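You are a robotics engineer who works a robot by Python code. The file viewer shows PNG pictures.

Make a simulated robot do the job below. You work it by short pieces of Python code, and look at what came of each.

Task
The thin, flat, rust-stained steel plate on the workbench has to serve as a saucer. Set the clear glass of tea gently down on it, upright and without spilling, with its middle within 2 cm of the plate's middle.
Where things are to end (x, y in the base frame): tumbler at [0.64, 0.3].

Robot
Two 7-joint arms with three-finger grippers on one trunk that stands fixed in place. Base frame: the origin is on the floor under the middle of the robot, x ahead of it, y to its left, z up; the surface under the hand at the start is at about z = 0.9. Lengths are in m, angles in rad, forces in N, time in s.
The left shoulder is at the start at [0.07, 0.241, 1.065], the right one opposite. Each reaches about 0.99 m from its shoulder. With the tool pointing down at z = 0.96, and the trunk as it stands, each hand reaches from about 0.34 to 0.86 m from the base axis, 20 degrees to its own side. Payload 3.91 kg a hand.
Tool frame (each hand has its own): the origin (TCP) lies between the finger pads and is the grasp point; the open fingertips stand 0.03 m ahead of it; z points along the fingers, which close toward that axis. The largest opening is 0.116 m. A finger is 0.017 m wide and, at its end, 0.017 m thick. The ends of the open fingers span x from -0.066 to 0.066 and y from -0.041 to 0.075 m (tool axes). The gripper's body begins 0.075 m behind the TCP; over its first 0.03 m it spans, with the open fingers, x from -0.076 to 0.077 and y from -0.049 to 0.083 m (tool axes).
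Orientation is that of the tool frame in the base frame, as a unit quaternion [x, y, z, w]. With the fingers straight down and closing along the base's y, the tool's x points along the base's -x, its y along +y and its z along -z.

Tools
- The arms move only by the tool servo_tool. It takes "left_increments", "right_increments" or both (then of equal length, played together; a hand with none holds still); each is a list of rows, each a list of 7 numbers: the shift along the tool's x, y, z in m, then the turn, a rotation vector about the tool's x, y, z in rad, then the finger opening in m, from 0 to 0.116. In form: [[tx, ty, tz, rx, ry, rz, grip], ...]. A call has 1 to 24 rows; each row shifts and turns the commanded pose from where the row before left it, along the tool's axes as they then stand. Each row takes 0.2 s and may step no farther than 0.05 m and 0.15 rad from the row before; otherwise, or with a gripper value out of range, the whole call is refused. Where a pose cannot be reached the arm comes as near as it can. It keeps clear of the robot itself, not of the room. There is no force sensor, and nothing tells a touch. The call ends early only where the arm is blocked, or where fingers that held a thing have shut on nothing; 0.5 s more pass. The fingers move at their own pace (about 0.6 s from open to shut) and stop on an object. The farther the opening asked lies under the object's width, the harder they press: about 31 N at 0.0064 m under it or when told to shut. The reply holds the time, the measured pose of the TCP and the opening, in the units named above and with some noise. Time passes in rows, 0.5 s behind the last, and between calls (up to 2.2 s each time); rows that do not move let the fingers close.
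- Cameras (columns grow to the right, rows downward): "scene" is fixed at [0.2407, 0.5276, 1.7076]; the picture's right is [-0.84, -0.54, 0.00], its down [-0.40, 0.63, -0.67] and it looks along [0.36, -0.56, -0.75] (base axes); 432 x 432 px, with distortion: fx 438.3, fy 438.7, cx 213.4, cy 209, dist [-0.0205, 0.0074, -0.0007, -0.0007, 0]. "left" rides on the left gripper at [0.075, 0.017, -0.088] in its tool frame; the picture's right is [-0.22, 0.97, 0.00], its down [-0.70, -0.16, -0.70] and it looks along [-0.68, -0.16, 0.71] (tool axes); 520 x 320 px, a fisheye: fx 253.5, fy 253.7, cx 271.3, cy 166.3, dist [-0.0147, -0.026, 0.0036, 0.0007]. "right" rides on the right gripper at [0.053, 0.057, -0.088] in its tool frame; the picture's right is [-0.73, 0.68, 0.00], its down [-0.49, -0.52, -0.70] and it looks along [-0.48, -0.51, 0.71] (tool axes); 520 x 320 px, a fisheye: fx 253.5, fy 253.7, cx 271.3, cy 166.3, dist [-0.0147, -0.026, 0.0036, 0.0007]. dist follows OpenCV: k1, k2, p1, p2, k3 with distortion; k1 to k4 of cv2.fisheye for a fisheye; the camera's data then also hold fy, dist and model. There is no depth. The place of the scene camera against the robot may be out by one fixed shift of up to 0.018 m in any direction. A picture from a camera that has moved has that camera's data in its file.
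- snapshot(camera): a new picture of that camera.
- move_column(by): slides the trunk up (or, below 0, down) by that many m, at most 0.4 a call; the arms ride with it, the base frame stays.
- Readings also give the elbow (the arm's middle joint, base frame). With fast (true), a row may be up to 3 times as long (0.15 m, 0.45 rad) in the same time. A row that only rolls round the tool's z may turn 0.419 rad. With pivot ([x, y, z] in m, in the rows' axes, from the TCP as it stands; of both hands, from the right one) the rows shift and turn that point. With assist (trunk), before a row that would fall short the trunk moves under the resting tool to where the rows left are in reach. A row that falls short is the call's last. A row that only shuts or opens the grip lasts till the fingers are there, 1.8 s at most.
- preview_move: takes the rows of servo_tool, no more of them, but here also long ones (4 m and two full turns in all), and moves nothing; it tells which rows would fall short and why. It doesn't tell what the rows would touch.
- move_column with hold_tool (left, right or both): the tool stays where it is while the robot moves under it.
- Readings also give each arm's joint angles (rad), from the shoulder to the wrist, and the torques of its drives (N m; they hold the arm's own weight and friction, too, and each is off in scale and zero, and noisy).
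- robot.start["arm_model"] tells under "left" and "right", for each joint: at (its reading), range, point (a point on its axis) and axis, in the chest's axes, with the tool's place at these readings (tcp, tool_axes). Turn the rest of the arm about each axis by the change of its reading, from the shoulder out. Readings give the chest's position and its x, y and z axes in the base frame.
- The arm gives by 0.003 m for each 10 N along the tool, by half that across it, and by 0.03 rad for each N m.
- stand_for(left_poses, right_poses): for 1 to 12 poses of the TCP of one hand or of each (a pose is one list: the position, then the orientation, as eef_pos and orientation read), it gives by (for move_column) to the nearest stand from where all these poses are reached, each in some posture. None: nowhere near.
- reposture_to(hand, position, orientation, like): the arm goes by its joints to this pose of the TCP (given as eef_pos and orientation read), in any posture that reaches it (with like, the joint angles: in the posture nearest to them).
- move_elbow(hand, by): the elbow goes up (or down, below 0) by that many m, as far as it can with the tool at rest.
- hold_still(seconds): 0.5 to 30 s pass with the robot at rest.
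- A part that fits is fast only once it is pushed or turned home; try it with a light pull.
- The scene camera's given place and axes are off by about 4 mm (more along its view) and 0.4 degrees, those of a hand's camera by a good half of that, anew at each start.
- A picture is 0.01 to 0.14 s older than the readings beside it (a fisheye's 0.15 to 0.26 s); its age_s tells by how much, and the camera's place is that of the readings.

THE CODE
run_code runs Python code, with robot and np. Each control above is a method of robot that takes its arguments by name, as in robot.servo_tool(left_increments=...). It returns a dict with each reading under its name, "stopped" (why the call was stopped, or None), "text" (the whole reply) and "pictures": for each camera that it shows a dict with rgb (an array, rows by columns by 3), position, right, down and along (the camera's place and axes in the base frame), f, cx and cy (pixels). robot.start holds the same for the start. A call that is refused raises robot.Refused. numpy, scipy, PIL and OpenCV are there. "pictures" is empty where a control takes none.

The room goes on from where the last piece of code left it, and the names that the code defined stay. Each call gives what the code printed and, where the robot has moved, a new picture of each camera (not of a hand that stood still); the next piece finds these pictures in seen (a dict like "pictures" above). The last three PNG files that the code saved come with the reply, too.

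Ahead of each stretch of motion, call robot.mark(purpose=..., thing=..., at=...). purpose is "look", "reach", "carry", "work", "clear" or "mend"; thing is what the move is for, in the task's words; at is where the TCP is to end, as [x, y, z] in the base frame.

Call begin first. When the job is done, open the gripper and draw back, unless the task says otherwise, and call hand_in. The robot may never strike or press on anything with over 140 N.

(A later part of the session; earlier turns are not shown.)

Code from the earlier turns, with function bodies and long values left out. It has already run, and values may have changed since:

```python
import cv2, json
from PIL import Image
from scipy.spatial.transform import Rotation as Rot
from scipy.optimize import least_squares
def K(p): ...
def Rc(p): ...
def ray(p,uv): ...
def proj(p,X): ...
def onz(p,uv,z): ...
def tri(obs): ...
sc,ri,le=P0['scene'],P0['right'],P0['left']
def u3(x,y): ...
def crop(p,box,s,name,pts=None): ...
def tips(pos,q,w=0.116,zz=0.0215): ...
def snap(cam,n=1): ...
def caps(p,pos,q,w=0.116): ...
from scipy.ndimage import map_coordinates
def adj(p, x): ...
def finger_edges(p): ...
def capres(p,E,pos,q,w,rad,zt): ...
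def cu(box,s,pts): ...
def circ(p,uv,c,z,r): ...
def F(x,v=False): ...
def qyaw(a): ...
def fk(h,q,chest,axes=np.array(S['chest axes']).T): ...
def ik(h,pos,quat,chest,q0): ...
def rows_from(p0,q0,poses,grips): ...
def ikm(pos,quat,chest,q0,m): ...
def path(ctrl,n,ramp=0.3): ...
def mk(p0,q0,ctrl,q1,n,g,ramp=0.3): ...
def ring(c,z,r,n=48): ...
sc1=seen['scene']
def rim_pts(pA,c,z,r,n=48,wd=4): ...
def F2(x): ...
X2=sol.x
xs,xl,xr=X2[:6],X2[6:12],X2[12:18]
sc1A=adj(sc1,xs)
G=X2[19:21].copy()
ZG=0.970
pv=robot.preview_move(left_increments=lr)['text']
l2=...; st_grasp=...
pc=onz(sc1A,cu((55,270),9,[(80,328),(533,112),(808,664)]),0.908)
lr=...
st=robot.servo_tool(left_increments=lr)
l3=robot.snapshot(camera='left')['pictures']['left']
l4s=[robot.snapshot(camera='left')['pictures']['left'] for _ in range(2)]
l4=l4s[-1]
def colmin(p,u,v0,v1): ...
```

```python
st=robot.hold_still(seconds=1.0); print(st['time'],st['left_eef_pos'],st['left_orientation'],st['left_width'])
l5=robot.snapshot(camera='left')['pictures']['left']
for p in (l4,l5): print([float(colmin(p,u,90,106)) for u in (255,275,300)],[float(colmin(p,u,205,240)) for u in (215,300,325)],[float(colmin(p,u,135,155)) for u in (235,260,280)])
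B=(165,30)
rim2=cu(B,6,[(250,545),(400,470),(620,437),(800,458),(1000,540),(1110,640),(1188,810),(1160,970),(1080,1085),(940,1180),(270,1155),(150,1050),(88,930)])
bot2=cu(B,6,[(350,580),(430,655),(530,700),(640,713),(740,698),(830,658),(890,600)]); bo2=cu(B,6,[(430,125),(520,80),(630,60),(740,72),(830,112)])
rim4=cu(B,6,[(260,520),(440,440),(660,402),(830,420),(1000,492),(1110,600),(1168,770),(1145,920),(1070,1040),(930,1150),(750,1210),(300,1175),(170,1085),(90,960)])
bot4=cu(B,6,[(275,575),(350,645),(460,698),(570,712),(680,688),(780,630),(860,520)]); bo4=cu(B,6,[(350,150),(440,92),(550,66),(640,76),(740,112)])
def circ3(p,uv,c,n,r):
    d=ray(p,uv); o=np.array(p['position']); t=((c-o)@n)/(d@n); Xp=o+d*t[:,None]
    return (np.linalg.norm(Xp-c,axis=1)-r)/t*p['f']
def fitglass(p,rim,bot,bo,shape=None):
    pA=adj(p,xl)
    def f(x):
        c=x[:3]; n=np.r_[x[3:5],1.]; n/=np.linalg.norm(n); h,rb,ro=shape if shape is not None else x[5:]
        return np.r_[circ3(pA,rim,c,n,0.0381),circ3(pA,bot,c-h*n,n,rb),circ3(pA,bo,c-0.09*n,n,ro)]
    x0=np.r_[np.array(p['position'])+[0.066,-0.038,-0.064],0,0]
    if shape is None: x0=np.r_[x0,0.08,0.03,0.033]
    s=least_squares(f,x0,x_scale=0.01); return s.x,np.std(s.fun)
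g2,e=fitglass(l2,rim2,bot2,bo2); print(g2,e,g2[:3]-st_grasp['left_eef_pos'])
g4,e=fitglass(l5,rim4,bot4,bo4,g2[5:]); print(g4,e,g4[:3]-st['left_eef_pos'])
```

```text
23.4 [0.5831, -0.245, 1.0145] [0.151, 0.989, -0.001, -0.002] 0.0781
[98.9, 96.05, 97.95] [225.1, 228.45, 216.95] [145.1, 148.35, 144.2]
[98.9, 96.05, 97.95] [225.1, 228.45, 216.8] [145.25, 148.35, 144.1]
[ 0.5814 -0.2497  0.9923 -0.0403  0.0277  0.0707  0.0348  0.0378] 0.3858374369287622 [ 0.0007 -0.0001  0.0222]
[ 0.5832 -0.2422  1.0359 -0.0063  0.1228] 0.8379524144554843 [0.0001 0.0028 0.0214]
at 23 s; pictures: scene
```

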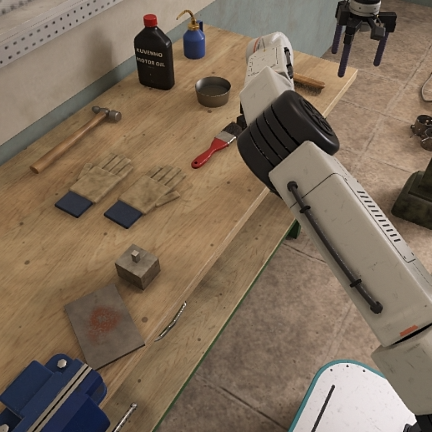

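```python
p2,p5=adj(l2,xl),adj(l5,xl)
lin2=cu(B,6,[(340,292),(450,236),(560,210),(660,210),(790,238),(900,290)]); lin4=cu(B,6,[(340,272),(450,222),(560,208),(670,213),(740,227),(830,265)])
def f(x):
    c2,c5=x[:3],x[3:6]; n5=np.r_[x[6:8],1.]; n5/=np.linalg.norm(n5); h,rb,ro,hl,rl=x[8:]; n2=np.array([0,0,1.]); o=[]
    for p,c,n,(a,b,d,e) in ((p2,c2,n2,(rim2,bot2,bo2,lin2)),(p5,c5,n5,(rim4,bot4,bo4,lin4))):
        o+=[circ3(p,a,c,n,0.0381),circ3(p,b,c-h*n,n,rb),circ3(p,d,c-0.087*n,n,ro),circ3(p,e,c-hl*n,n,rl)]
    return np.concatenate(o)
s=least_squares(f,np.r_[g2[:3],g4[:3],0.03,0.09,0.075,0.032,0.034,0.05,0.036],x_scale=0.01); print(s.x,np.std(s.fun))
n5=np.r_[s.x[6:8],1.]; n5/=np.linalg.norm(n5)
Rt=Rot.from_quat(st['left_orientation']); tp=np.array(st['left_eef_pos'])
H=s.x[2]-0.9030
base_t=Rt.inv().apply(s.x[3:6]-H*n5-tp); n_t=Rt.inv().apply(n5); print('H',H,'base in tool',base_t,'axis in tool',n_t)
ax=np.cross(n5,[0,0,1.]); Rlev=Rot.from_rotvec(ax/np.linalg.norm(ax)*np.arcsin(np.linalg.norm(ax)))
Rp=Rot.from_euler('z',0.3)*Rlev*Rt; print(Rp.apply(n_t),Rp.apply(base_t))
ZP=0.903+0.006
place=np.r_[0.6375,0.300,ZP]-Rp.apply(base_t); print(place)
hov=place+[0,0,0.025]
lr,PL=mk(tp,st['left_orientation'],[[0.585,-0.20,1.075],[0.60,0.0,1.09],[0.625,0.22,1.095],[hov[0],hov[1],1.085],hov],Rp.as_quat(),24,0.072,ramp=0.33)
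print(PL,np.linalg.norm(np.array(lr)[:,:3],axis=1).max()); print(robot.preview_move(left_increments=lr)['text'])
```

```text
[ 0.58   -0.2492  0.9937  0.582  -0.2418  1.0374  0.0269  0.0999  0.0618
  0.0317  0.034   0.0368  0.0363] 1.053250360889479
H 0.0906880024182074 base in tool [ 0.0014 -0.0065  0.0674] axis in tool [ 0.0077  0.1002 -0.9949]
[0. 0. 1.] [-0.0019  0.0003 -0.0676]
[0.6394 0.2997 0.9766]
[[ 0.5831 -0.2442  1.0156]
 [ 0.5833 -0.2405  1.0202]
 [ 0.5837 -0.2321  1.0291]
 [ 0.5845 -0.2175  1.0411]
 [ 0.5859 -0.1958  1.054 ]
 [ 0.5879 -0.1673  1.0654]
 [ 0.5903 -0.1339  1.0742]
 [ 0.5932 -0.0979  1.0802]
 [ 0.5962 -0.0614  1.084 ]
 [ 0.5994 -0.0248  1.0865]
 [ 0.6028  0.0118  1.0884]
 [ 0.6064  0.0485  1.0899]
 [ 0.6102  0.0851  1.0912]
 [ 0.6142  0.1217  1.092 ]
 [ 0.6186  0.1583  1.0923]
 [ 0.6233  0.1948  1.0919]
 [ 0.6284  0.231   1.0901]
 [ 0.6335  0.2641  1.0822]
 [ 0.6372  0.2867  1.0625]
 [ 0.6388  0.296   1.0393]
 [ 0.6393  0.2989  1.0208]
 [ 0.6394  0.2996  1.0087]
 [ 0.6394  0.2997  1.0029]
 [ 0.6394  0.2997  1.0016]] 0.036844337818981804
every row is in reach
at 23 s; pictures: scene
```

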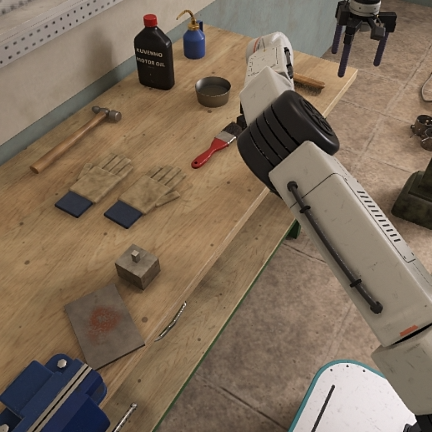

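```python
robot.mark(purpose='carry',thing='clear glass of tea',at=[float(v) for v in place])
st=robot.servo_tool(left_increments=lr); print(st['text'])
l6=robot.snapshot(camera='left')['pictures']['left']; s6=robot.snapshot(camera='scene')['pictures']['scene']
for p in (l5,l6): print([float(colmin(p,u,90,106)) for u in (255,275,300)],[float(colmin(p,u,205,240)) for u in (215,300,325)],[float(colmin(p,u,135,155)) for u in (235,260,280)])
Rt=Rot.from_quat(st['left_orientation']); tp=np.array(st['left_eef_pos']); b=tp+Rt.apply(base_t); print('base',b,'axis',Rt.apply(n_t))
crop(s6,(40,240,180,380),8,'a.png',proj(adj(s6,xs),np.r_[ring(b,b[2],0.034),ring(b,b[2]+H,0.0381)]))
crop(l6,(0,0,520,320),3,'b.png',proj(adj(l6,xl),np.r_[pc,[pc[0]+pc[2]-pc[1]],ring([0.6375,0.3],0.909,0.034)]))
crop(l6,(165,30,380,245),6,'c.png')
```

```text
time: 29.0
left_eef_pos: [0.6382, 0.2995, 0.9991]
left_orientation: [0.001, 0.999, 0.047, -0.003]
left_width: 0.0781
left_joint angles: [2.183, 0.724, 0.73, 1.641, -0.773, -1.464, 1.079]
left_joint torques: [26.1, -5.46, 13.55, -7.67, -0.22, -0.3, 0.15]
left_elbow: [0.322, 0.4707, 1.3613]
right_eef_pos: [0.489, -0.5291, 1.1427]
right_orientation: [0.0, 1.0, 0.0, -0.001]
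right_width: 0.1158
right_joint angles: [2.971, 0.403, -0.436, 1.789, 0.009, -1.22, -0.012]
right_joint torques: [14.55, -9.9, 4.61, -14.0, 0.08, 0.11, 0.15]
right_elbow: [0.155, -0.4013, 1.5453]
left joints allow a turn about the tool's z of: [4.363, -3.142]
trunk travel left (down, up): [-0.752, 0.088]
chest position: [0.004, -0.0012, 1.2148]
chest axes: [[1.0, 0.0, -0.0042], [0.0, 1.0, 0.0002], [0.0042, -0.0002, 1.0]]
[98.9, 96.05, 97.95] [225.1, 228.45, 216.8] [145.25, 148.35, 144.1]
[97.85, 95.95, 98.25] [225.1, 228.25, 217.05] [144.25, 144.65, 139.3]
base [0.6364 0.2994 0.9314] axis [-0.0016  0.0064  1.    ]
at 29 s; pictures: scene, left, a.png, b.png, c.png
```

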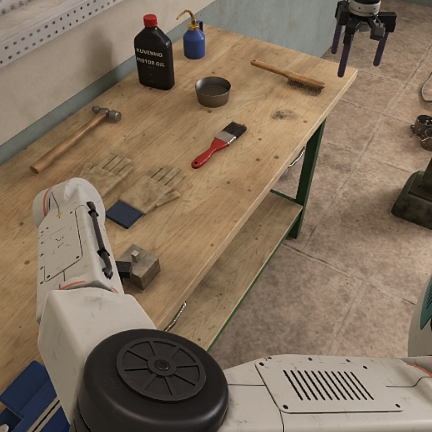

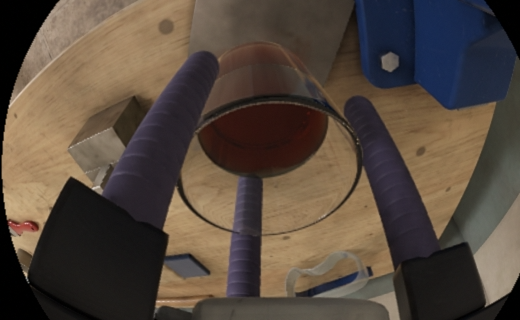

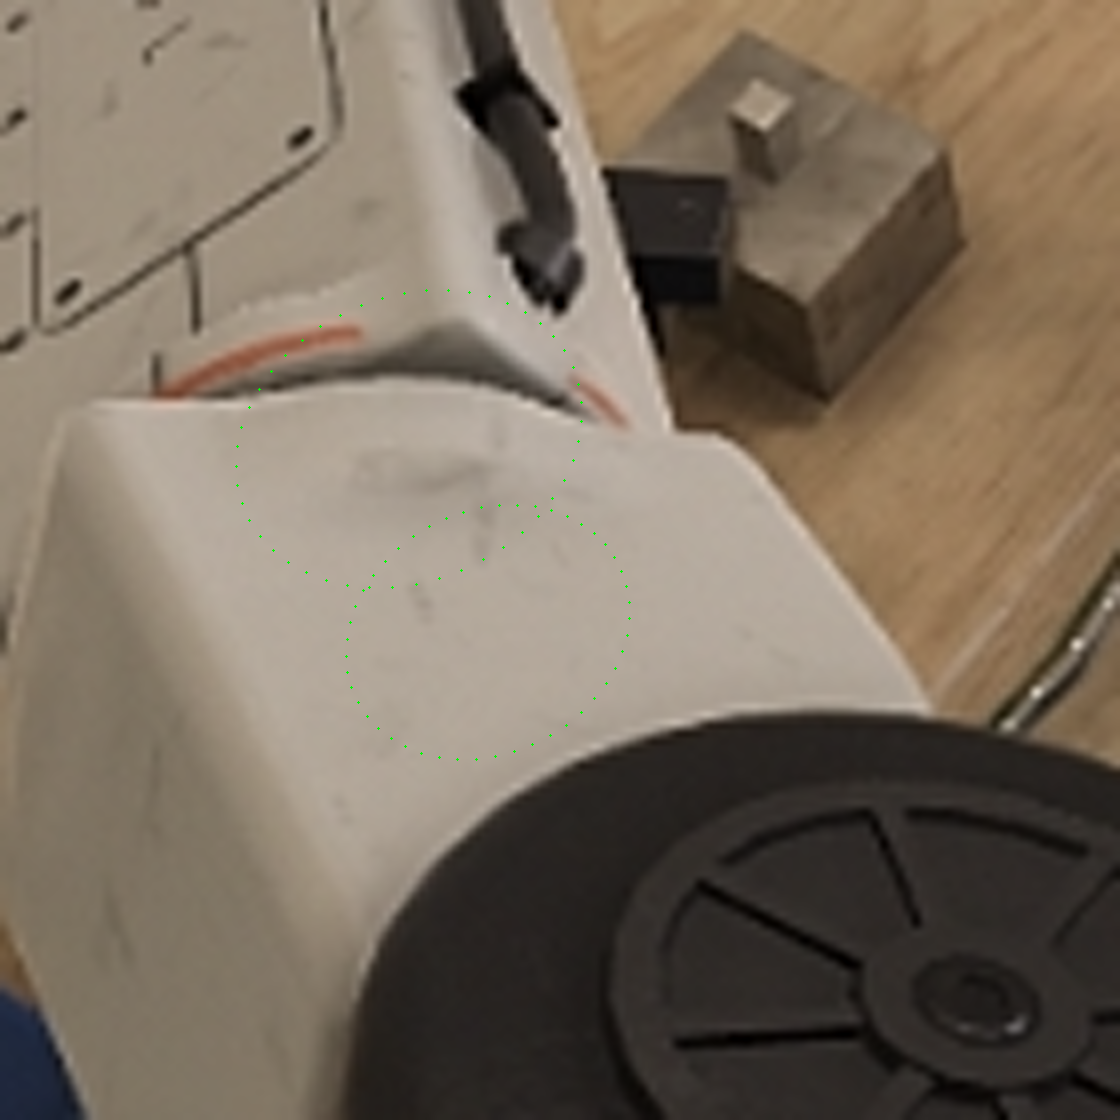

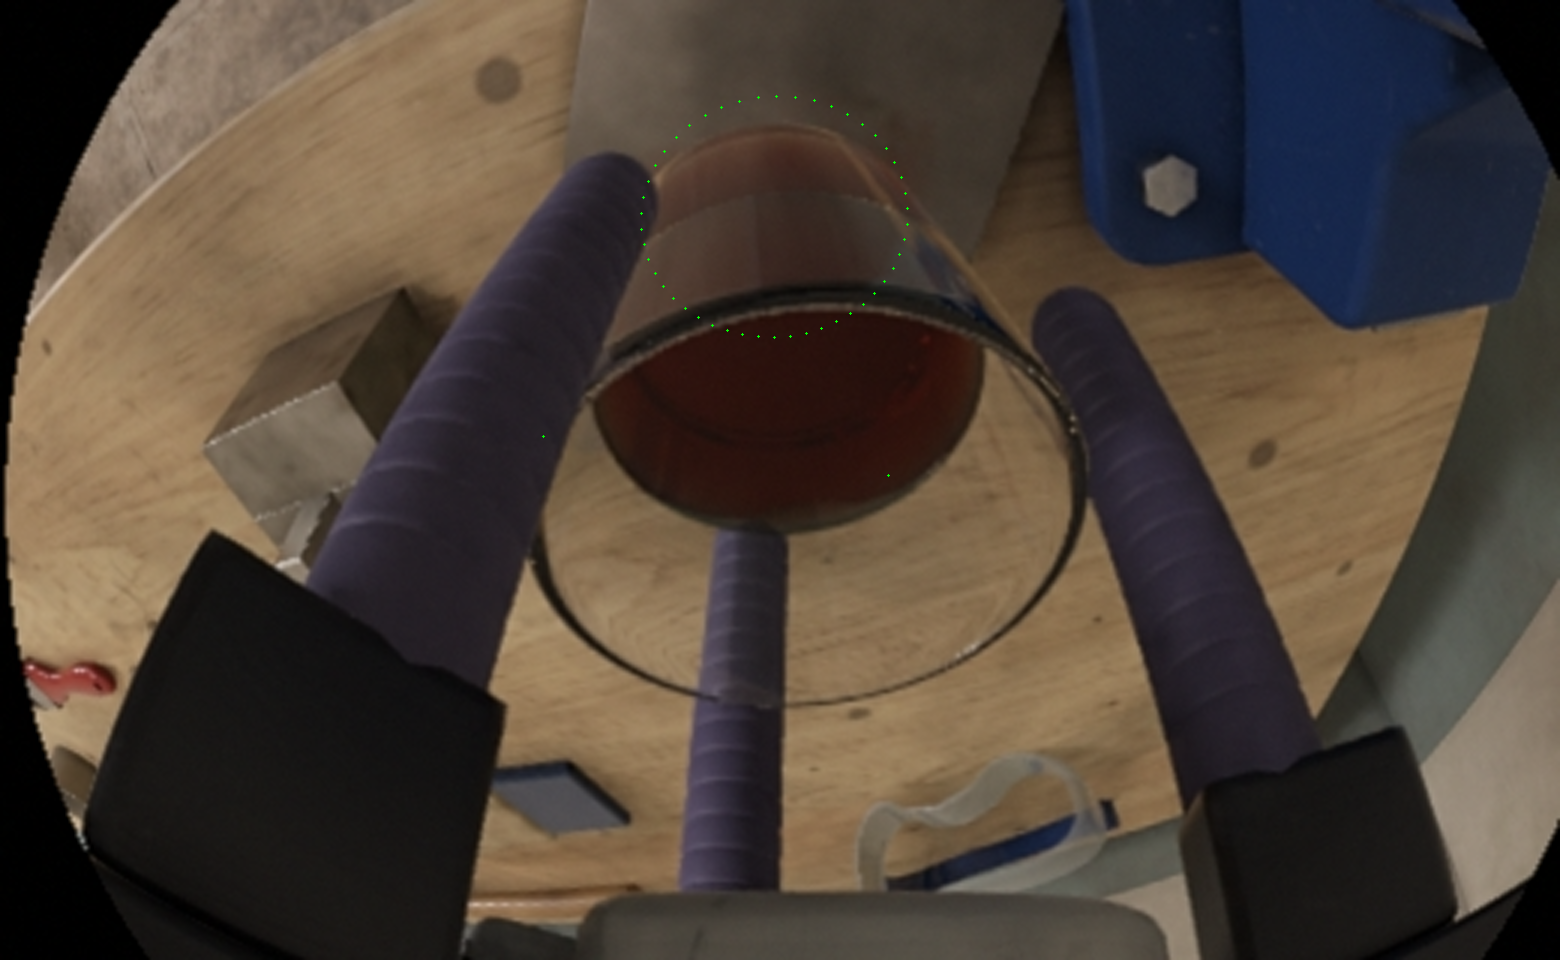

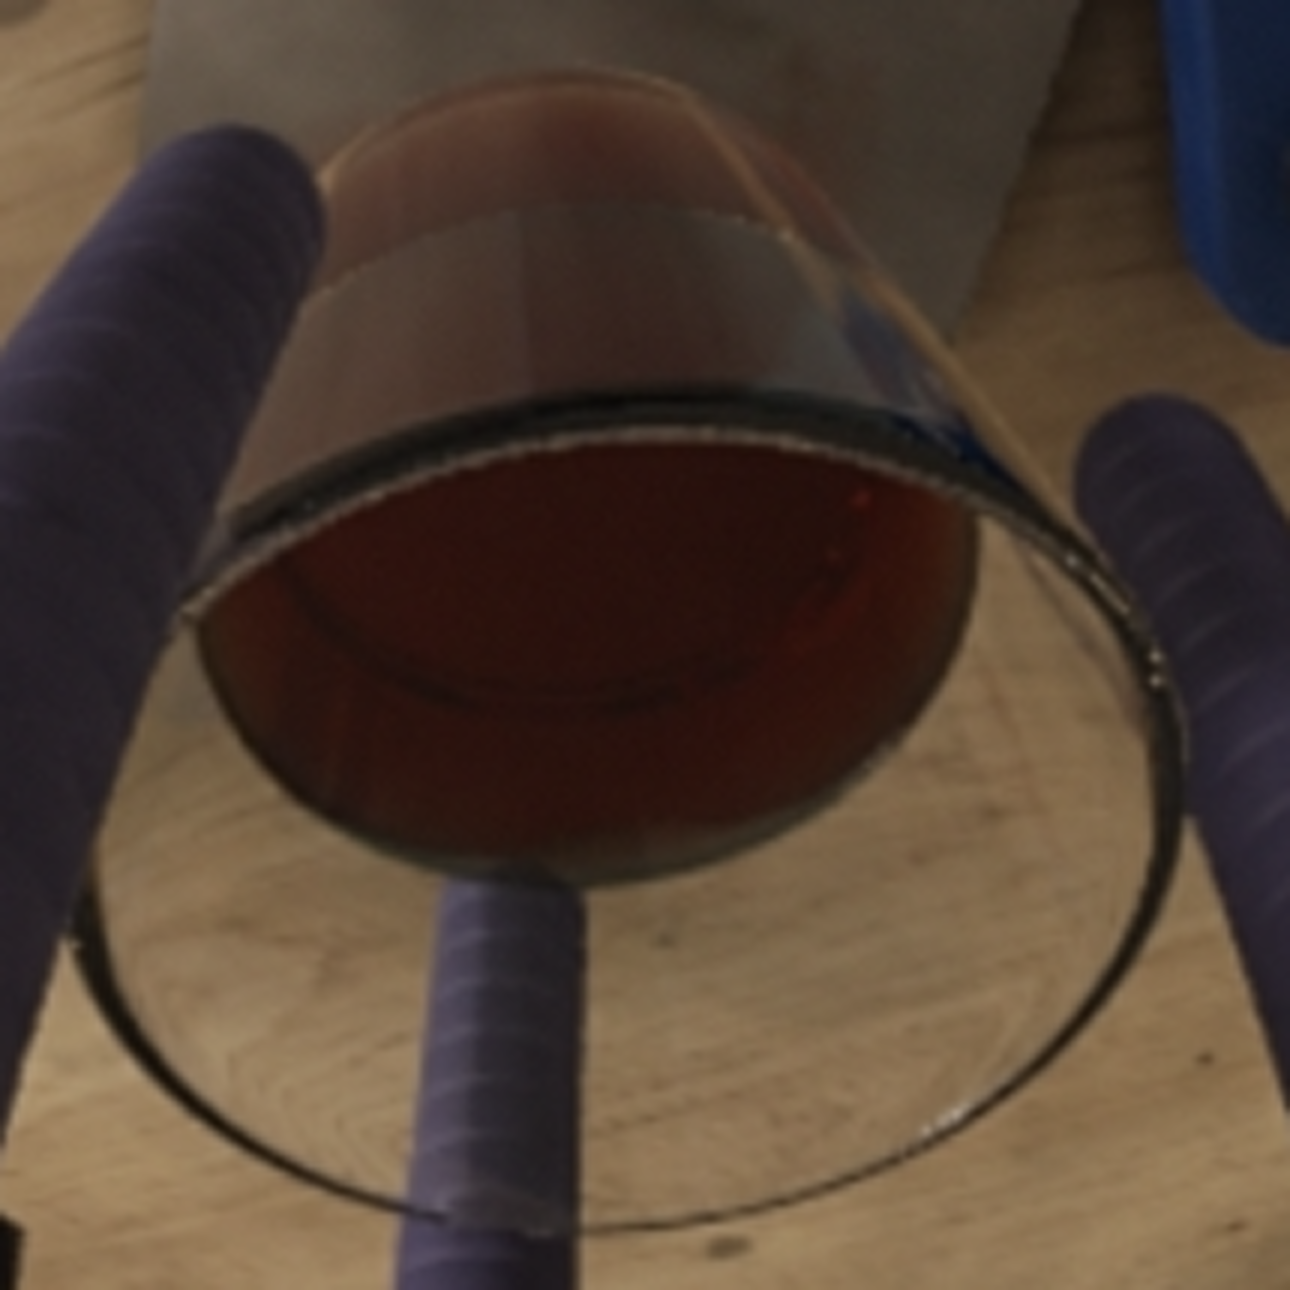

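```python
l6A=adj(l6,xl); leA=adj(le,xl)
for a,b_ in [(u3(560,58),u3(498,80)),(u3(812,556),u3(858,713)),(u3(995,123),u3(1170,186)),(u3(198,224),u3(47,346))]: print(tri([(leA,a),(l6A,b_)]))
e=pc[0]-pc[1]; e/=np.linalg.norm(e); C=(pc[0]+pc[2])/2
print('edges across',(onz(l6A,[u3(587,5),u3(566,150),u3(1060,8),u3(977,250)],0.909)-C)@e)
a,b_=cu((55,270),9,[(420,876),(780,686)]); d=(b_-a)/np.linalg.norm(b_-a); n=np.array([-d[1],d[0]])
vv,uu=np.mgrid[330:385,85:150]; rel=np.stack([uu,vv],-1)-a; al=rel@d; pe=rel@n; g=sc1['rgb'][330:385,85:150].astype(float)
m=(al>0)&(al<np.linalg.norm(b_-a)); ts=np.arange(-4,4.01,0.25)
pr=np.array([g[m&(abs(pe-t)<0.15)].mean(0) for t in ts]); print(np.c_[ts,pr].round(1))
Xe=onz(sc1A,(a+b_)/2,0.906); print('px per mm',(proj(sc1A,Xe-[0,0,0.001])-proj(sc1A,Xe))@n)
```

```text
(array([0.5867, 0.2068, 0.7935]), [0.0001, 0.0001])
(array([0.8799, 0.2765, 0.9035]), [0.0009, 0.0009])
(array([0.6414, 0.4027, 0.9222]), [0.0011, 0.0011])
(array([0.565 , 0.0177, 0.9022]), [0.0009, 0.0009])
edges across [-0.0539 -0.0543  0.0547  0.0548]
[[ -4.  102.6  87.9  73.4]
 [ -3.8 103.5  88.5  74.2]
 [ -3.5 103.2  88.6  73.9]
 [ -3.2 102.9  87.9  73.6]
 [ -3.  101.4  87.1  72.7]
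 [ -2.8 103.7  88.9  74.7]
 [ -2.5 102.3  88.1  74.2]
 [ -2.2 105.7  91.1  77.4]
 [ -2.  104.9  91.2  77.7]
 [ -1.8 105.5  91.8  78.9]
 [ -1.5 101.8  88.3  75.6]
 [ -1.2  93.   79.8  67.9]
 [ -1.   82.7  69.6  57.7]
 [ -0.8  68.4  55.4  43.5]
 [ -0.5  55.9  43.   31.1]
 [ -0.2  44.4  31.1  18.9]
 [  0.   41.7  28.1  15.8]
 [  0.2  40.8  26.2  12.6]
 [  0.5  52.5  36.9  22.8]
 [  0.8  62.2  45.8  30.7]
 [  1.   83.1  65.2  48.7]
 [  1.2  91.1  72.5  54.9]
 [  1.5 101.5  81.5  62.8]
 [  1.8 107.6  86.9  66.8]
 [  2.  107.   85.3  64.7]
 [  2.2 112.1  89.8  67.5]
 [  2.5 107.2  84.   61.6]
 [  2.8 111.3  87.6  64.4]
 [  3.  111.4  87.2  62.9]
 [  3.2 111.   86.5  62.3]
 [  3.5 117.3  92.4  67.3]
 [  3.8 109.9  85.2  60.8]
 [  4.  119.   93.3  67.7]]
px per mm [0.2326]
at 29 s; pictures: none, as the robot has not moved
```

```python
tgt=tp+(np.array([0.6372,0.300,0.9072])-b); print(tgt)
robot.mark(purpose='carry',thing='clear glass of tea',at=[float(v) for v in tgt])
fr=np.array([0.12,0.34,0.56,0.72,0.84,0.93,0.98,1.0])
lr=rows_from(tp,st['left_orientation'],[(tp+(tgt-tp)*k,st['left_orientation']) for k in fr],[0.072]*len(fr))
st=robot.servo_tool(left_increments=lr); print(st['text'])
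l7=robot.snapshot(camera='left')['pictures']['left']
for p in (l6,l7): print([float(colmin(p,u,90,106)) for u in (255,275,300)],[float(colmin(p,u,205,240)) for u in (215,300,325)],[float(colmin(p,u,160,185)) for u in (235,260,280)])
Rt=Rot.from_quat(st['left_orientation']); tp=np.array(st['left_eef_pos']); b=tp+Rt.apply(base_t); print('base',b,'axis',Rt.apply(n_t))
crop(l7,(165,30,380,245),6,'c.png')
```

```text
[0.639  0.3001 0.9749]
time: 30.7
left_eef_pos: [0.6399, 0.2992, 0.9808]
left_orientation: [0.001, 0.999, 0.051, -0.001]
left_width: 0.0781
left_joint angles: [2.142, 0.721, 0.735, 1.634, -0.817, -1.433, 1.082]
left_joint torques: [20.84, -4.55, 12.04, -7.45, 0.43, -0.05, 0.14]
left_elbow: [0.3298, 0.4687, 1.3558]
right_eef_pos: [0.4867, -0.5296, 1.1427]
right_orientation: [0.0, 1.0, 0.0, -0.001]
right_width: 0.1158
right_joint angles: [2.967, 0.403, -0.436, 1.787, 0.009, -1.218, -0.012]
right_joint torques: [14.47, -9.66, 4.68, -14.53, 0.09, 0.12, 0.16]
right_elbow: [0.1571, -0.4003, 1.5399]
left joints allow a turn about the tool's z of: [4.363, -3.142]
trunk travel left (down, up): [-0.752, 0.088]
chest position: [0.0046, -0.0005, 1.2155]
chest axes: [[1.0, 0.0, -0.0031], [0.0, 1.0, 0.0007], [0.0031, -0.0007, 1.0]]
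[97.85, 95.95, 98.25] [225.1, 228.25, 217.05] [170.05, 177.05, 165.8]
[97.95, 95.95, 98.5] [225.05, 228.2, 216.95] [169.9, 168.95, 165.95]
base [0.6383 0.2996 0.9131] axis [-0.0056 -0.0016  1.    ]
at 31 s; pictures: scene, left, c.png
```

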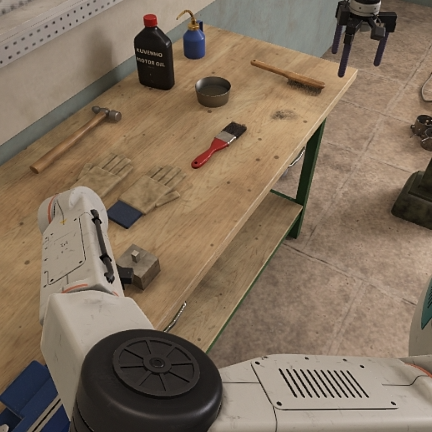

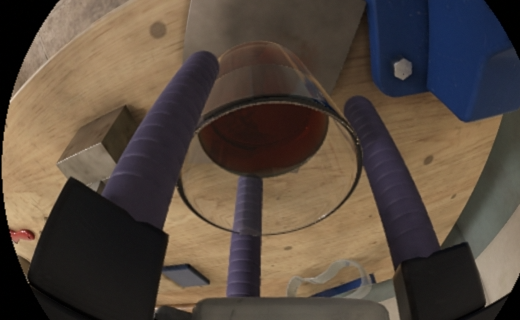

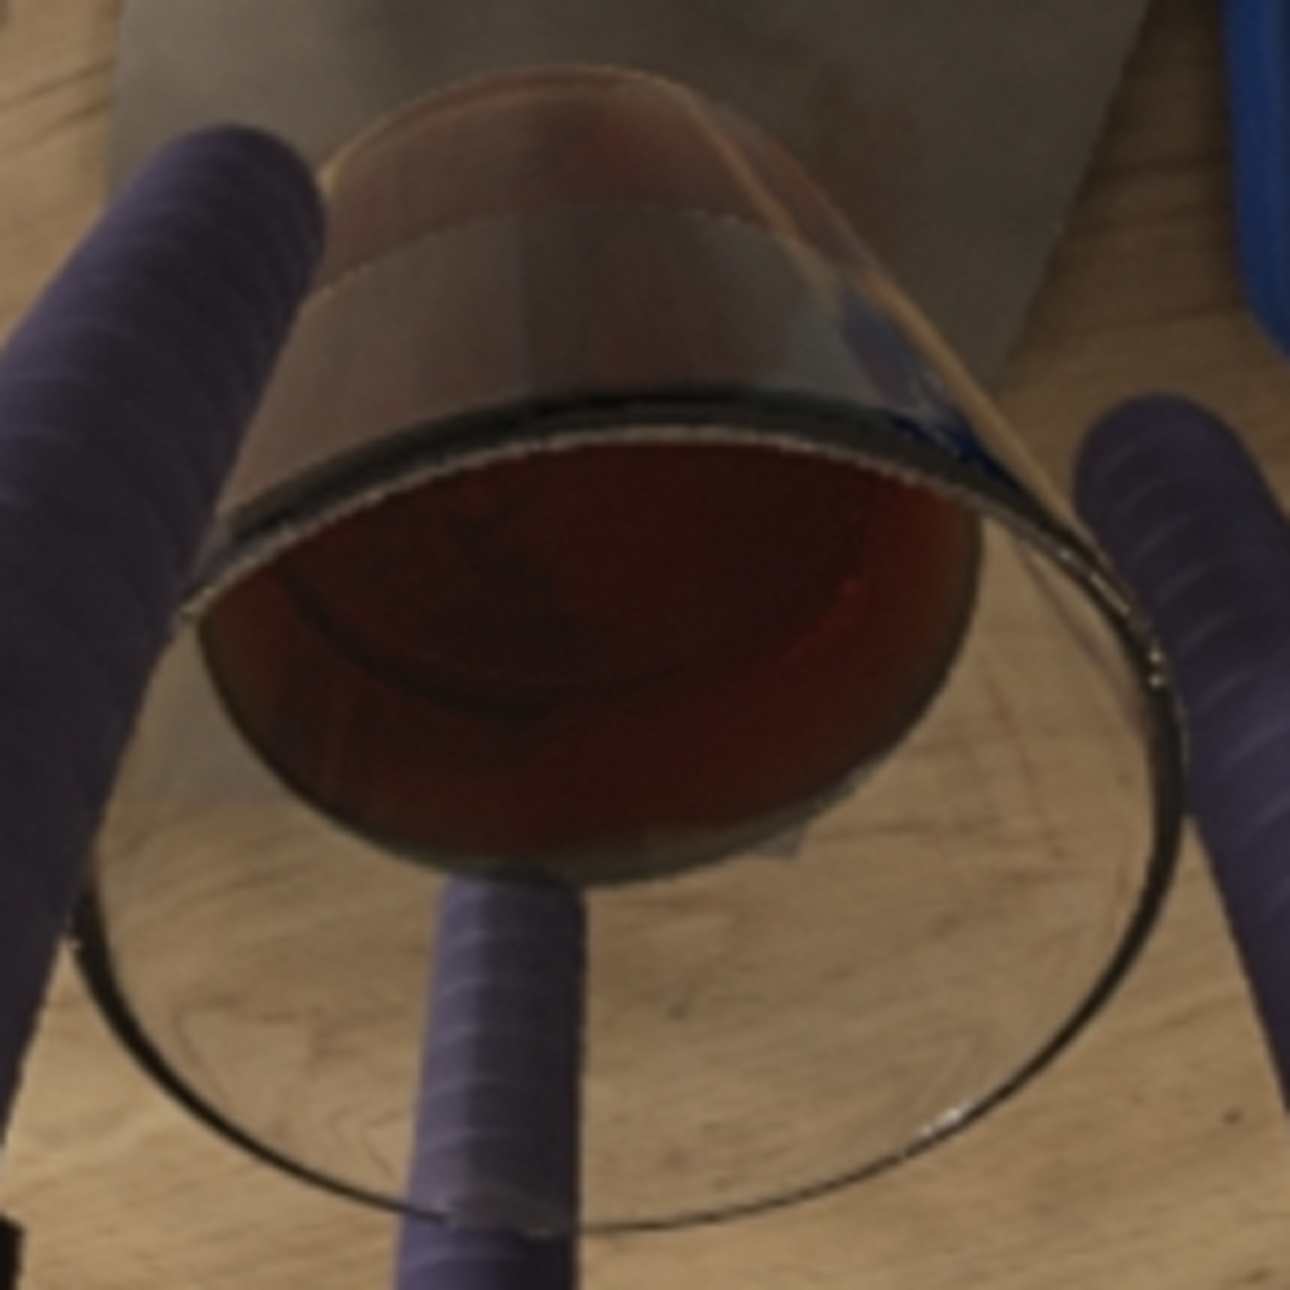

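```python
q=np.array(st['left_joint angles']); ch=np.array(st['chest position'])
J=np.array([(fk('left',q+1e-5*np.eye(7)[i],ch)[0]-fk('left',q,ch)[0])/1e-5 for i in range(7)])
dt=np.array(st['left_joint torques'])-np.array([26.1,-5.46,13.55,-7.67,-0.22,-0.3,0.15])
print(J,dt); print('force on hand',-np.linalg.lstsq(J,dt,rcond=None)[0],'z only',-(J[:,2]@dt)/(J[:,2]@J[:,2]))
print('fk drop',fk('left',q,ch)[0]-fk('left',[2.183,0.724,0.73,1.641,-0.773,-1.464,1.079],ch)[0])
l7A=adj(l7,xl); print('plate corner',tri([(l7A,cu(B,6,[(795,862)])[0]),(leA,u3(815,340)),(sc1A,cu((55,270),9,[(80,328)])[0])]))
```

```text
[[ 0.2333 -0.0001  0.5668]
 [-0.0494  0.3508 -0.0318]
 [ 0.1778 -0.3777  0.337 ]
 [-0.347  -0.2732 -0.1631]
 [-0.1313 -0.1637 -0.0169]
 [ 0.0911 -0.1714 -0.0174]
 [-0.     -0.     -0.    ]] [-5.26  0.91 -1.51  0.22  0.65  0.25 -0.01]
force on hand [-2.9145  0.4893  9.3837] z only 7.711002025803079
fk drop [ 0.0029  0.0009 -0.02  ]
plate corner (array([0.7314, 0.3127, 0.909 ]), [0.0017, 0.0006, 0.0011])
at 31 s; pictures: none, as the robot has not moved
```

```python
end=[0.57,0.285,1.14]
robot.mark(purpose='clear',thing='clear glass of tea',at=end)
up=-Rt.as_matrix()[:,2]
lr=[[0,0,0,0,0,0,g] for g in (0.077,0.082,0.092,0.104,0.116)]
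r2,PL=mk(tp,st['left_orientation'],[tp+0.07*up,tp+0.11*up,tp+0.15*up,end],st['left_orientation'],11,0.116,ramp=0.45); print(PL)
lr+=r2
pv=robot.preview_move(left_increments=lr)['text']; print(pv)
if 'every row' in pv:
    st=robot.servo_tool(left_increments=lr); print(st['text'])
    l8=robot.snapshot(camera='left')['pictures']['left']; l8A=adj(l8,xl)
    crop(l8,(130,0,410,220),5,'a.png',proj(l8A,np.r_[pc,[pc[0]+pc[2]-pc[1]],ring(C,0.91,0.034),ring(C,0.91+H,0.0381)]))
```

```text
[[0.6399 0.299  0.983 ]
 [0.6399 0.298  0.9928]
 [0.64   0.2961 1.0115]
 [0.64   0.2934 1.0378]
 [0.6401 0.2902 1.0683]
 [0.6399 0.2871 1.0994]
 [0.6244 0.285  1.1243]
 [0.6    0.2847 1.1341]
 [0.5817 0.2848 1.1381]
 [0.5722 0.285  1.1397]
 [0.57   0.285  1.14  ]]
every row is in reach
time: 34.8
left_eef_pos: [0.5693, 0.2872, 1.1358]
left_orientation: [0.001, 0.999, 0.048, -0.003]
left_width: 0.1157
left_joint angles: [2.513, 0.796, 0.719, 1.82, -0.545, -1.721, 1.227]
left_joint torques: [18.79, -8.33, 11.64, -9.1, 0.15, -0.45, 0.16]
left_elbow: [0.2523, 0.4899, 1.4224]
right_eef_pos: [0.4889, -0.5292, 1.1416]
right_orientation: [0.0, 1.0, 0.0, -0.001]
right_width: 0.1158
right_joint angles: [2.969, 0.403, -0.435, 1.785, 0.01, -1.222, -0.012]
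right_joint torques: [15.27, -10.14, 3.78, -13.42, -0.04, 0.14, 0.03]
right_elbow: [0.1562, -0.3974, 1.5402]
left joints allow a turn about the tool's z of: [5.061, -2.967]
trunk travel left (down, up): [-0.752, 0.088]
chest position: [0.005, -0.0013, 1.2144]
chest axes: [[1.0, 0.0, -0.0034], [0.0, 1.0, 0.0003], [0.0034, -0.0003, 1.0]]
at 35 s; pictures: scene, left, a.png
```

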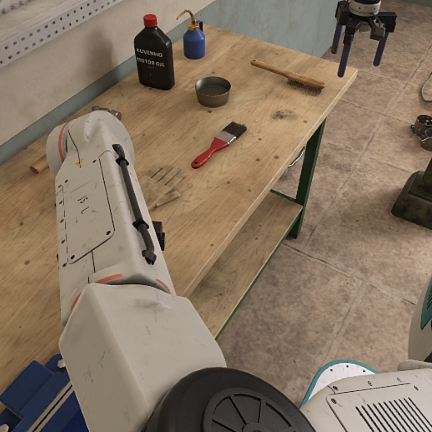

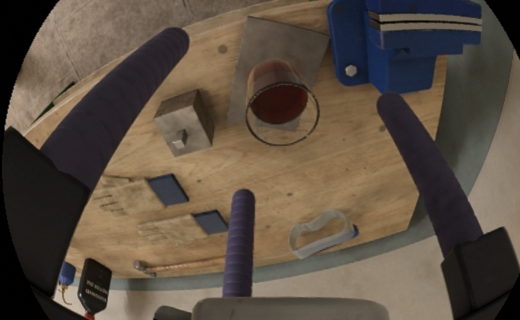

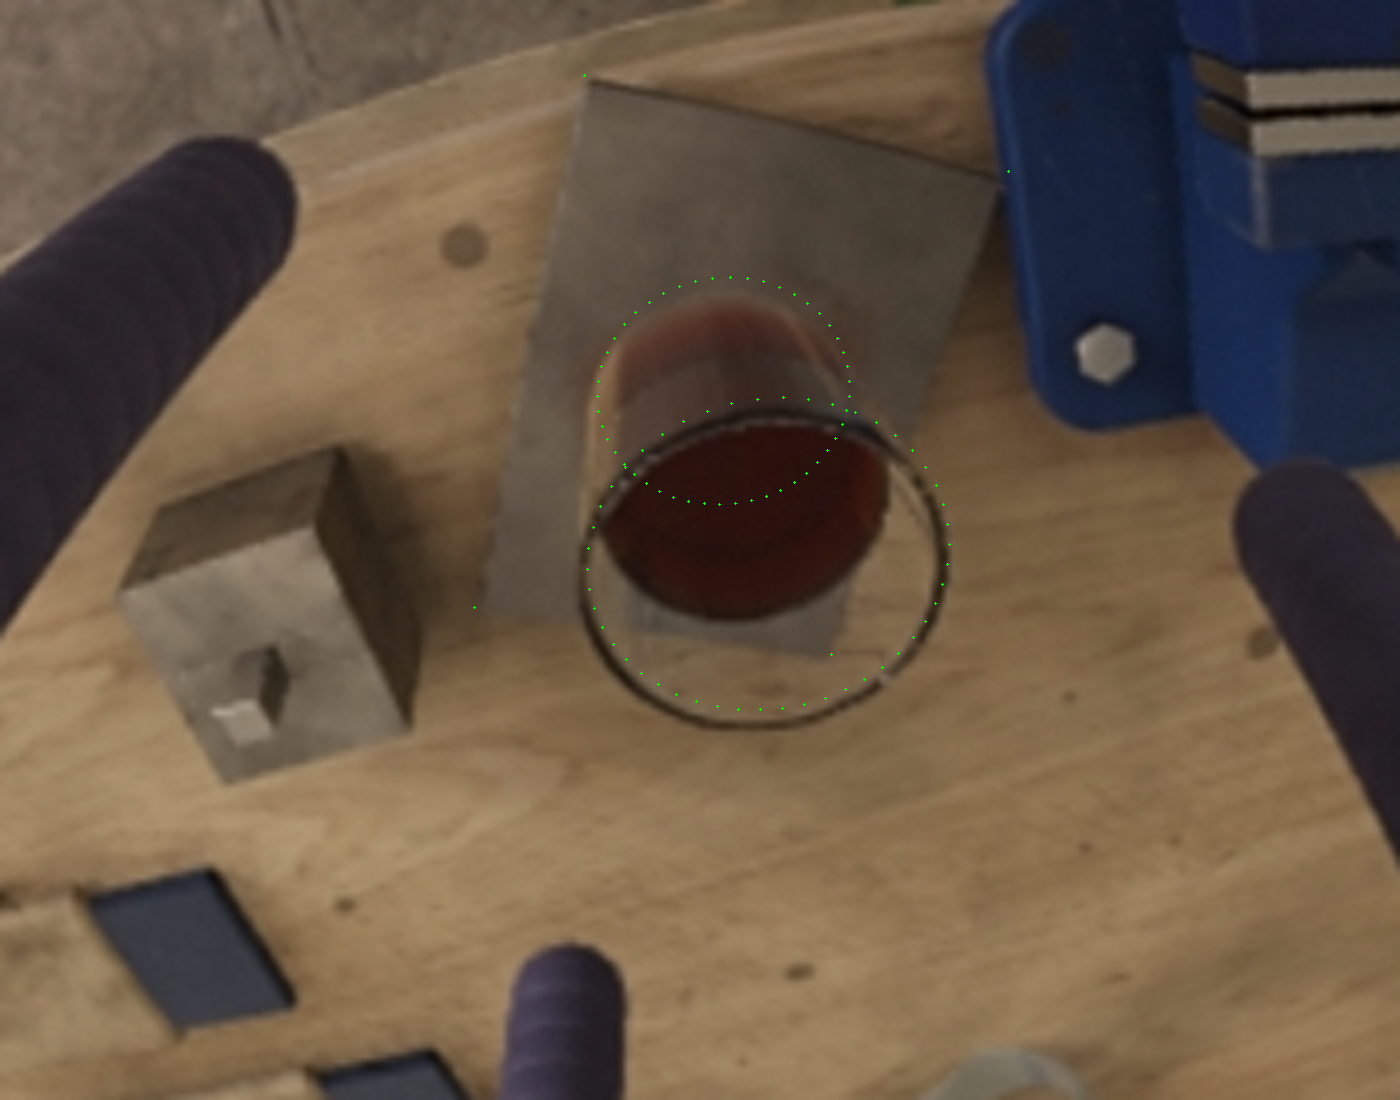

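```python
cs=onz(l8A,cu((130,0),5,[(588,82),(1001,180),(829,659),(478,613)]),0.91); pm=cs.mean(0)
rp=rim_pts(l8A,[0.640,0.299],1.001,0.0381,wd=5)
s=least_squares(lambda x:circ(l8A,rp,x[:2],x[2],0.0381),[0.64,0.3,1.0],loss='soft_l1',x_scale=0.01)
print('plate middle',pm,'rim centre',s.x,'offset',np.linalg.norm(s.x[:2]-pm[:2]),'fit px',np.std(s.fun),len(rp))
```

```text
plate middle [0.6374 0.2996 0.91  ] rim centre [0.6393 0.2983 1.0023] offset 0.002247205874220874 fit px 0.2867341131147724 32
at 35 s; pictures: none, as the robot has not moved
```

Request:
hand_in()

```text
Handed in.
```

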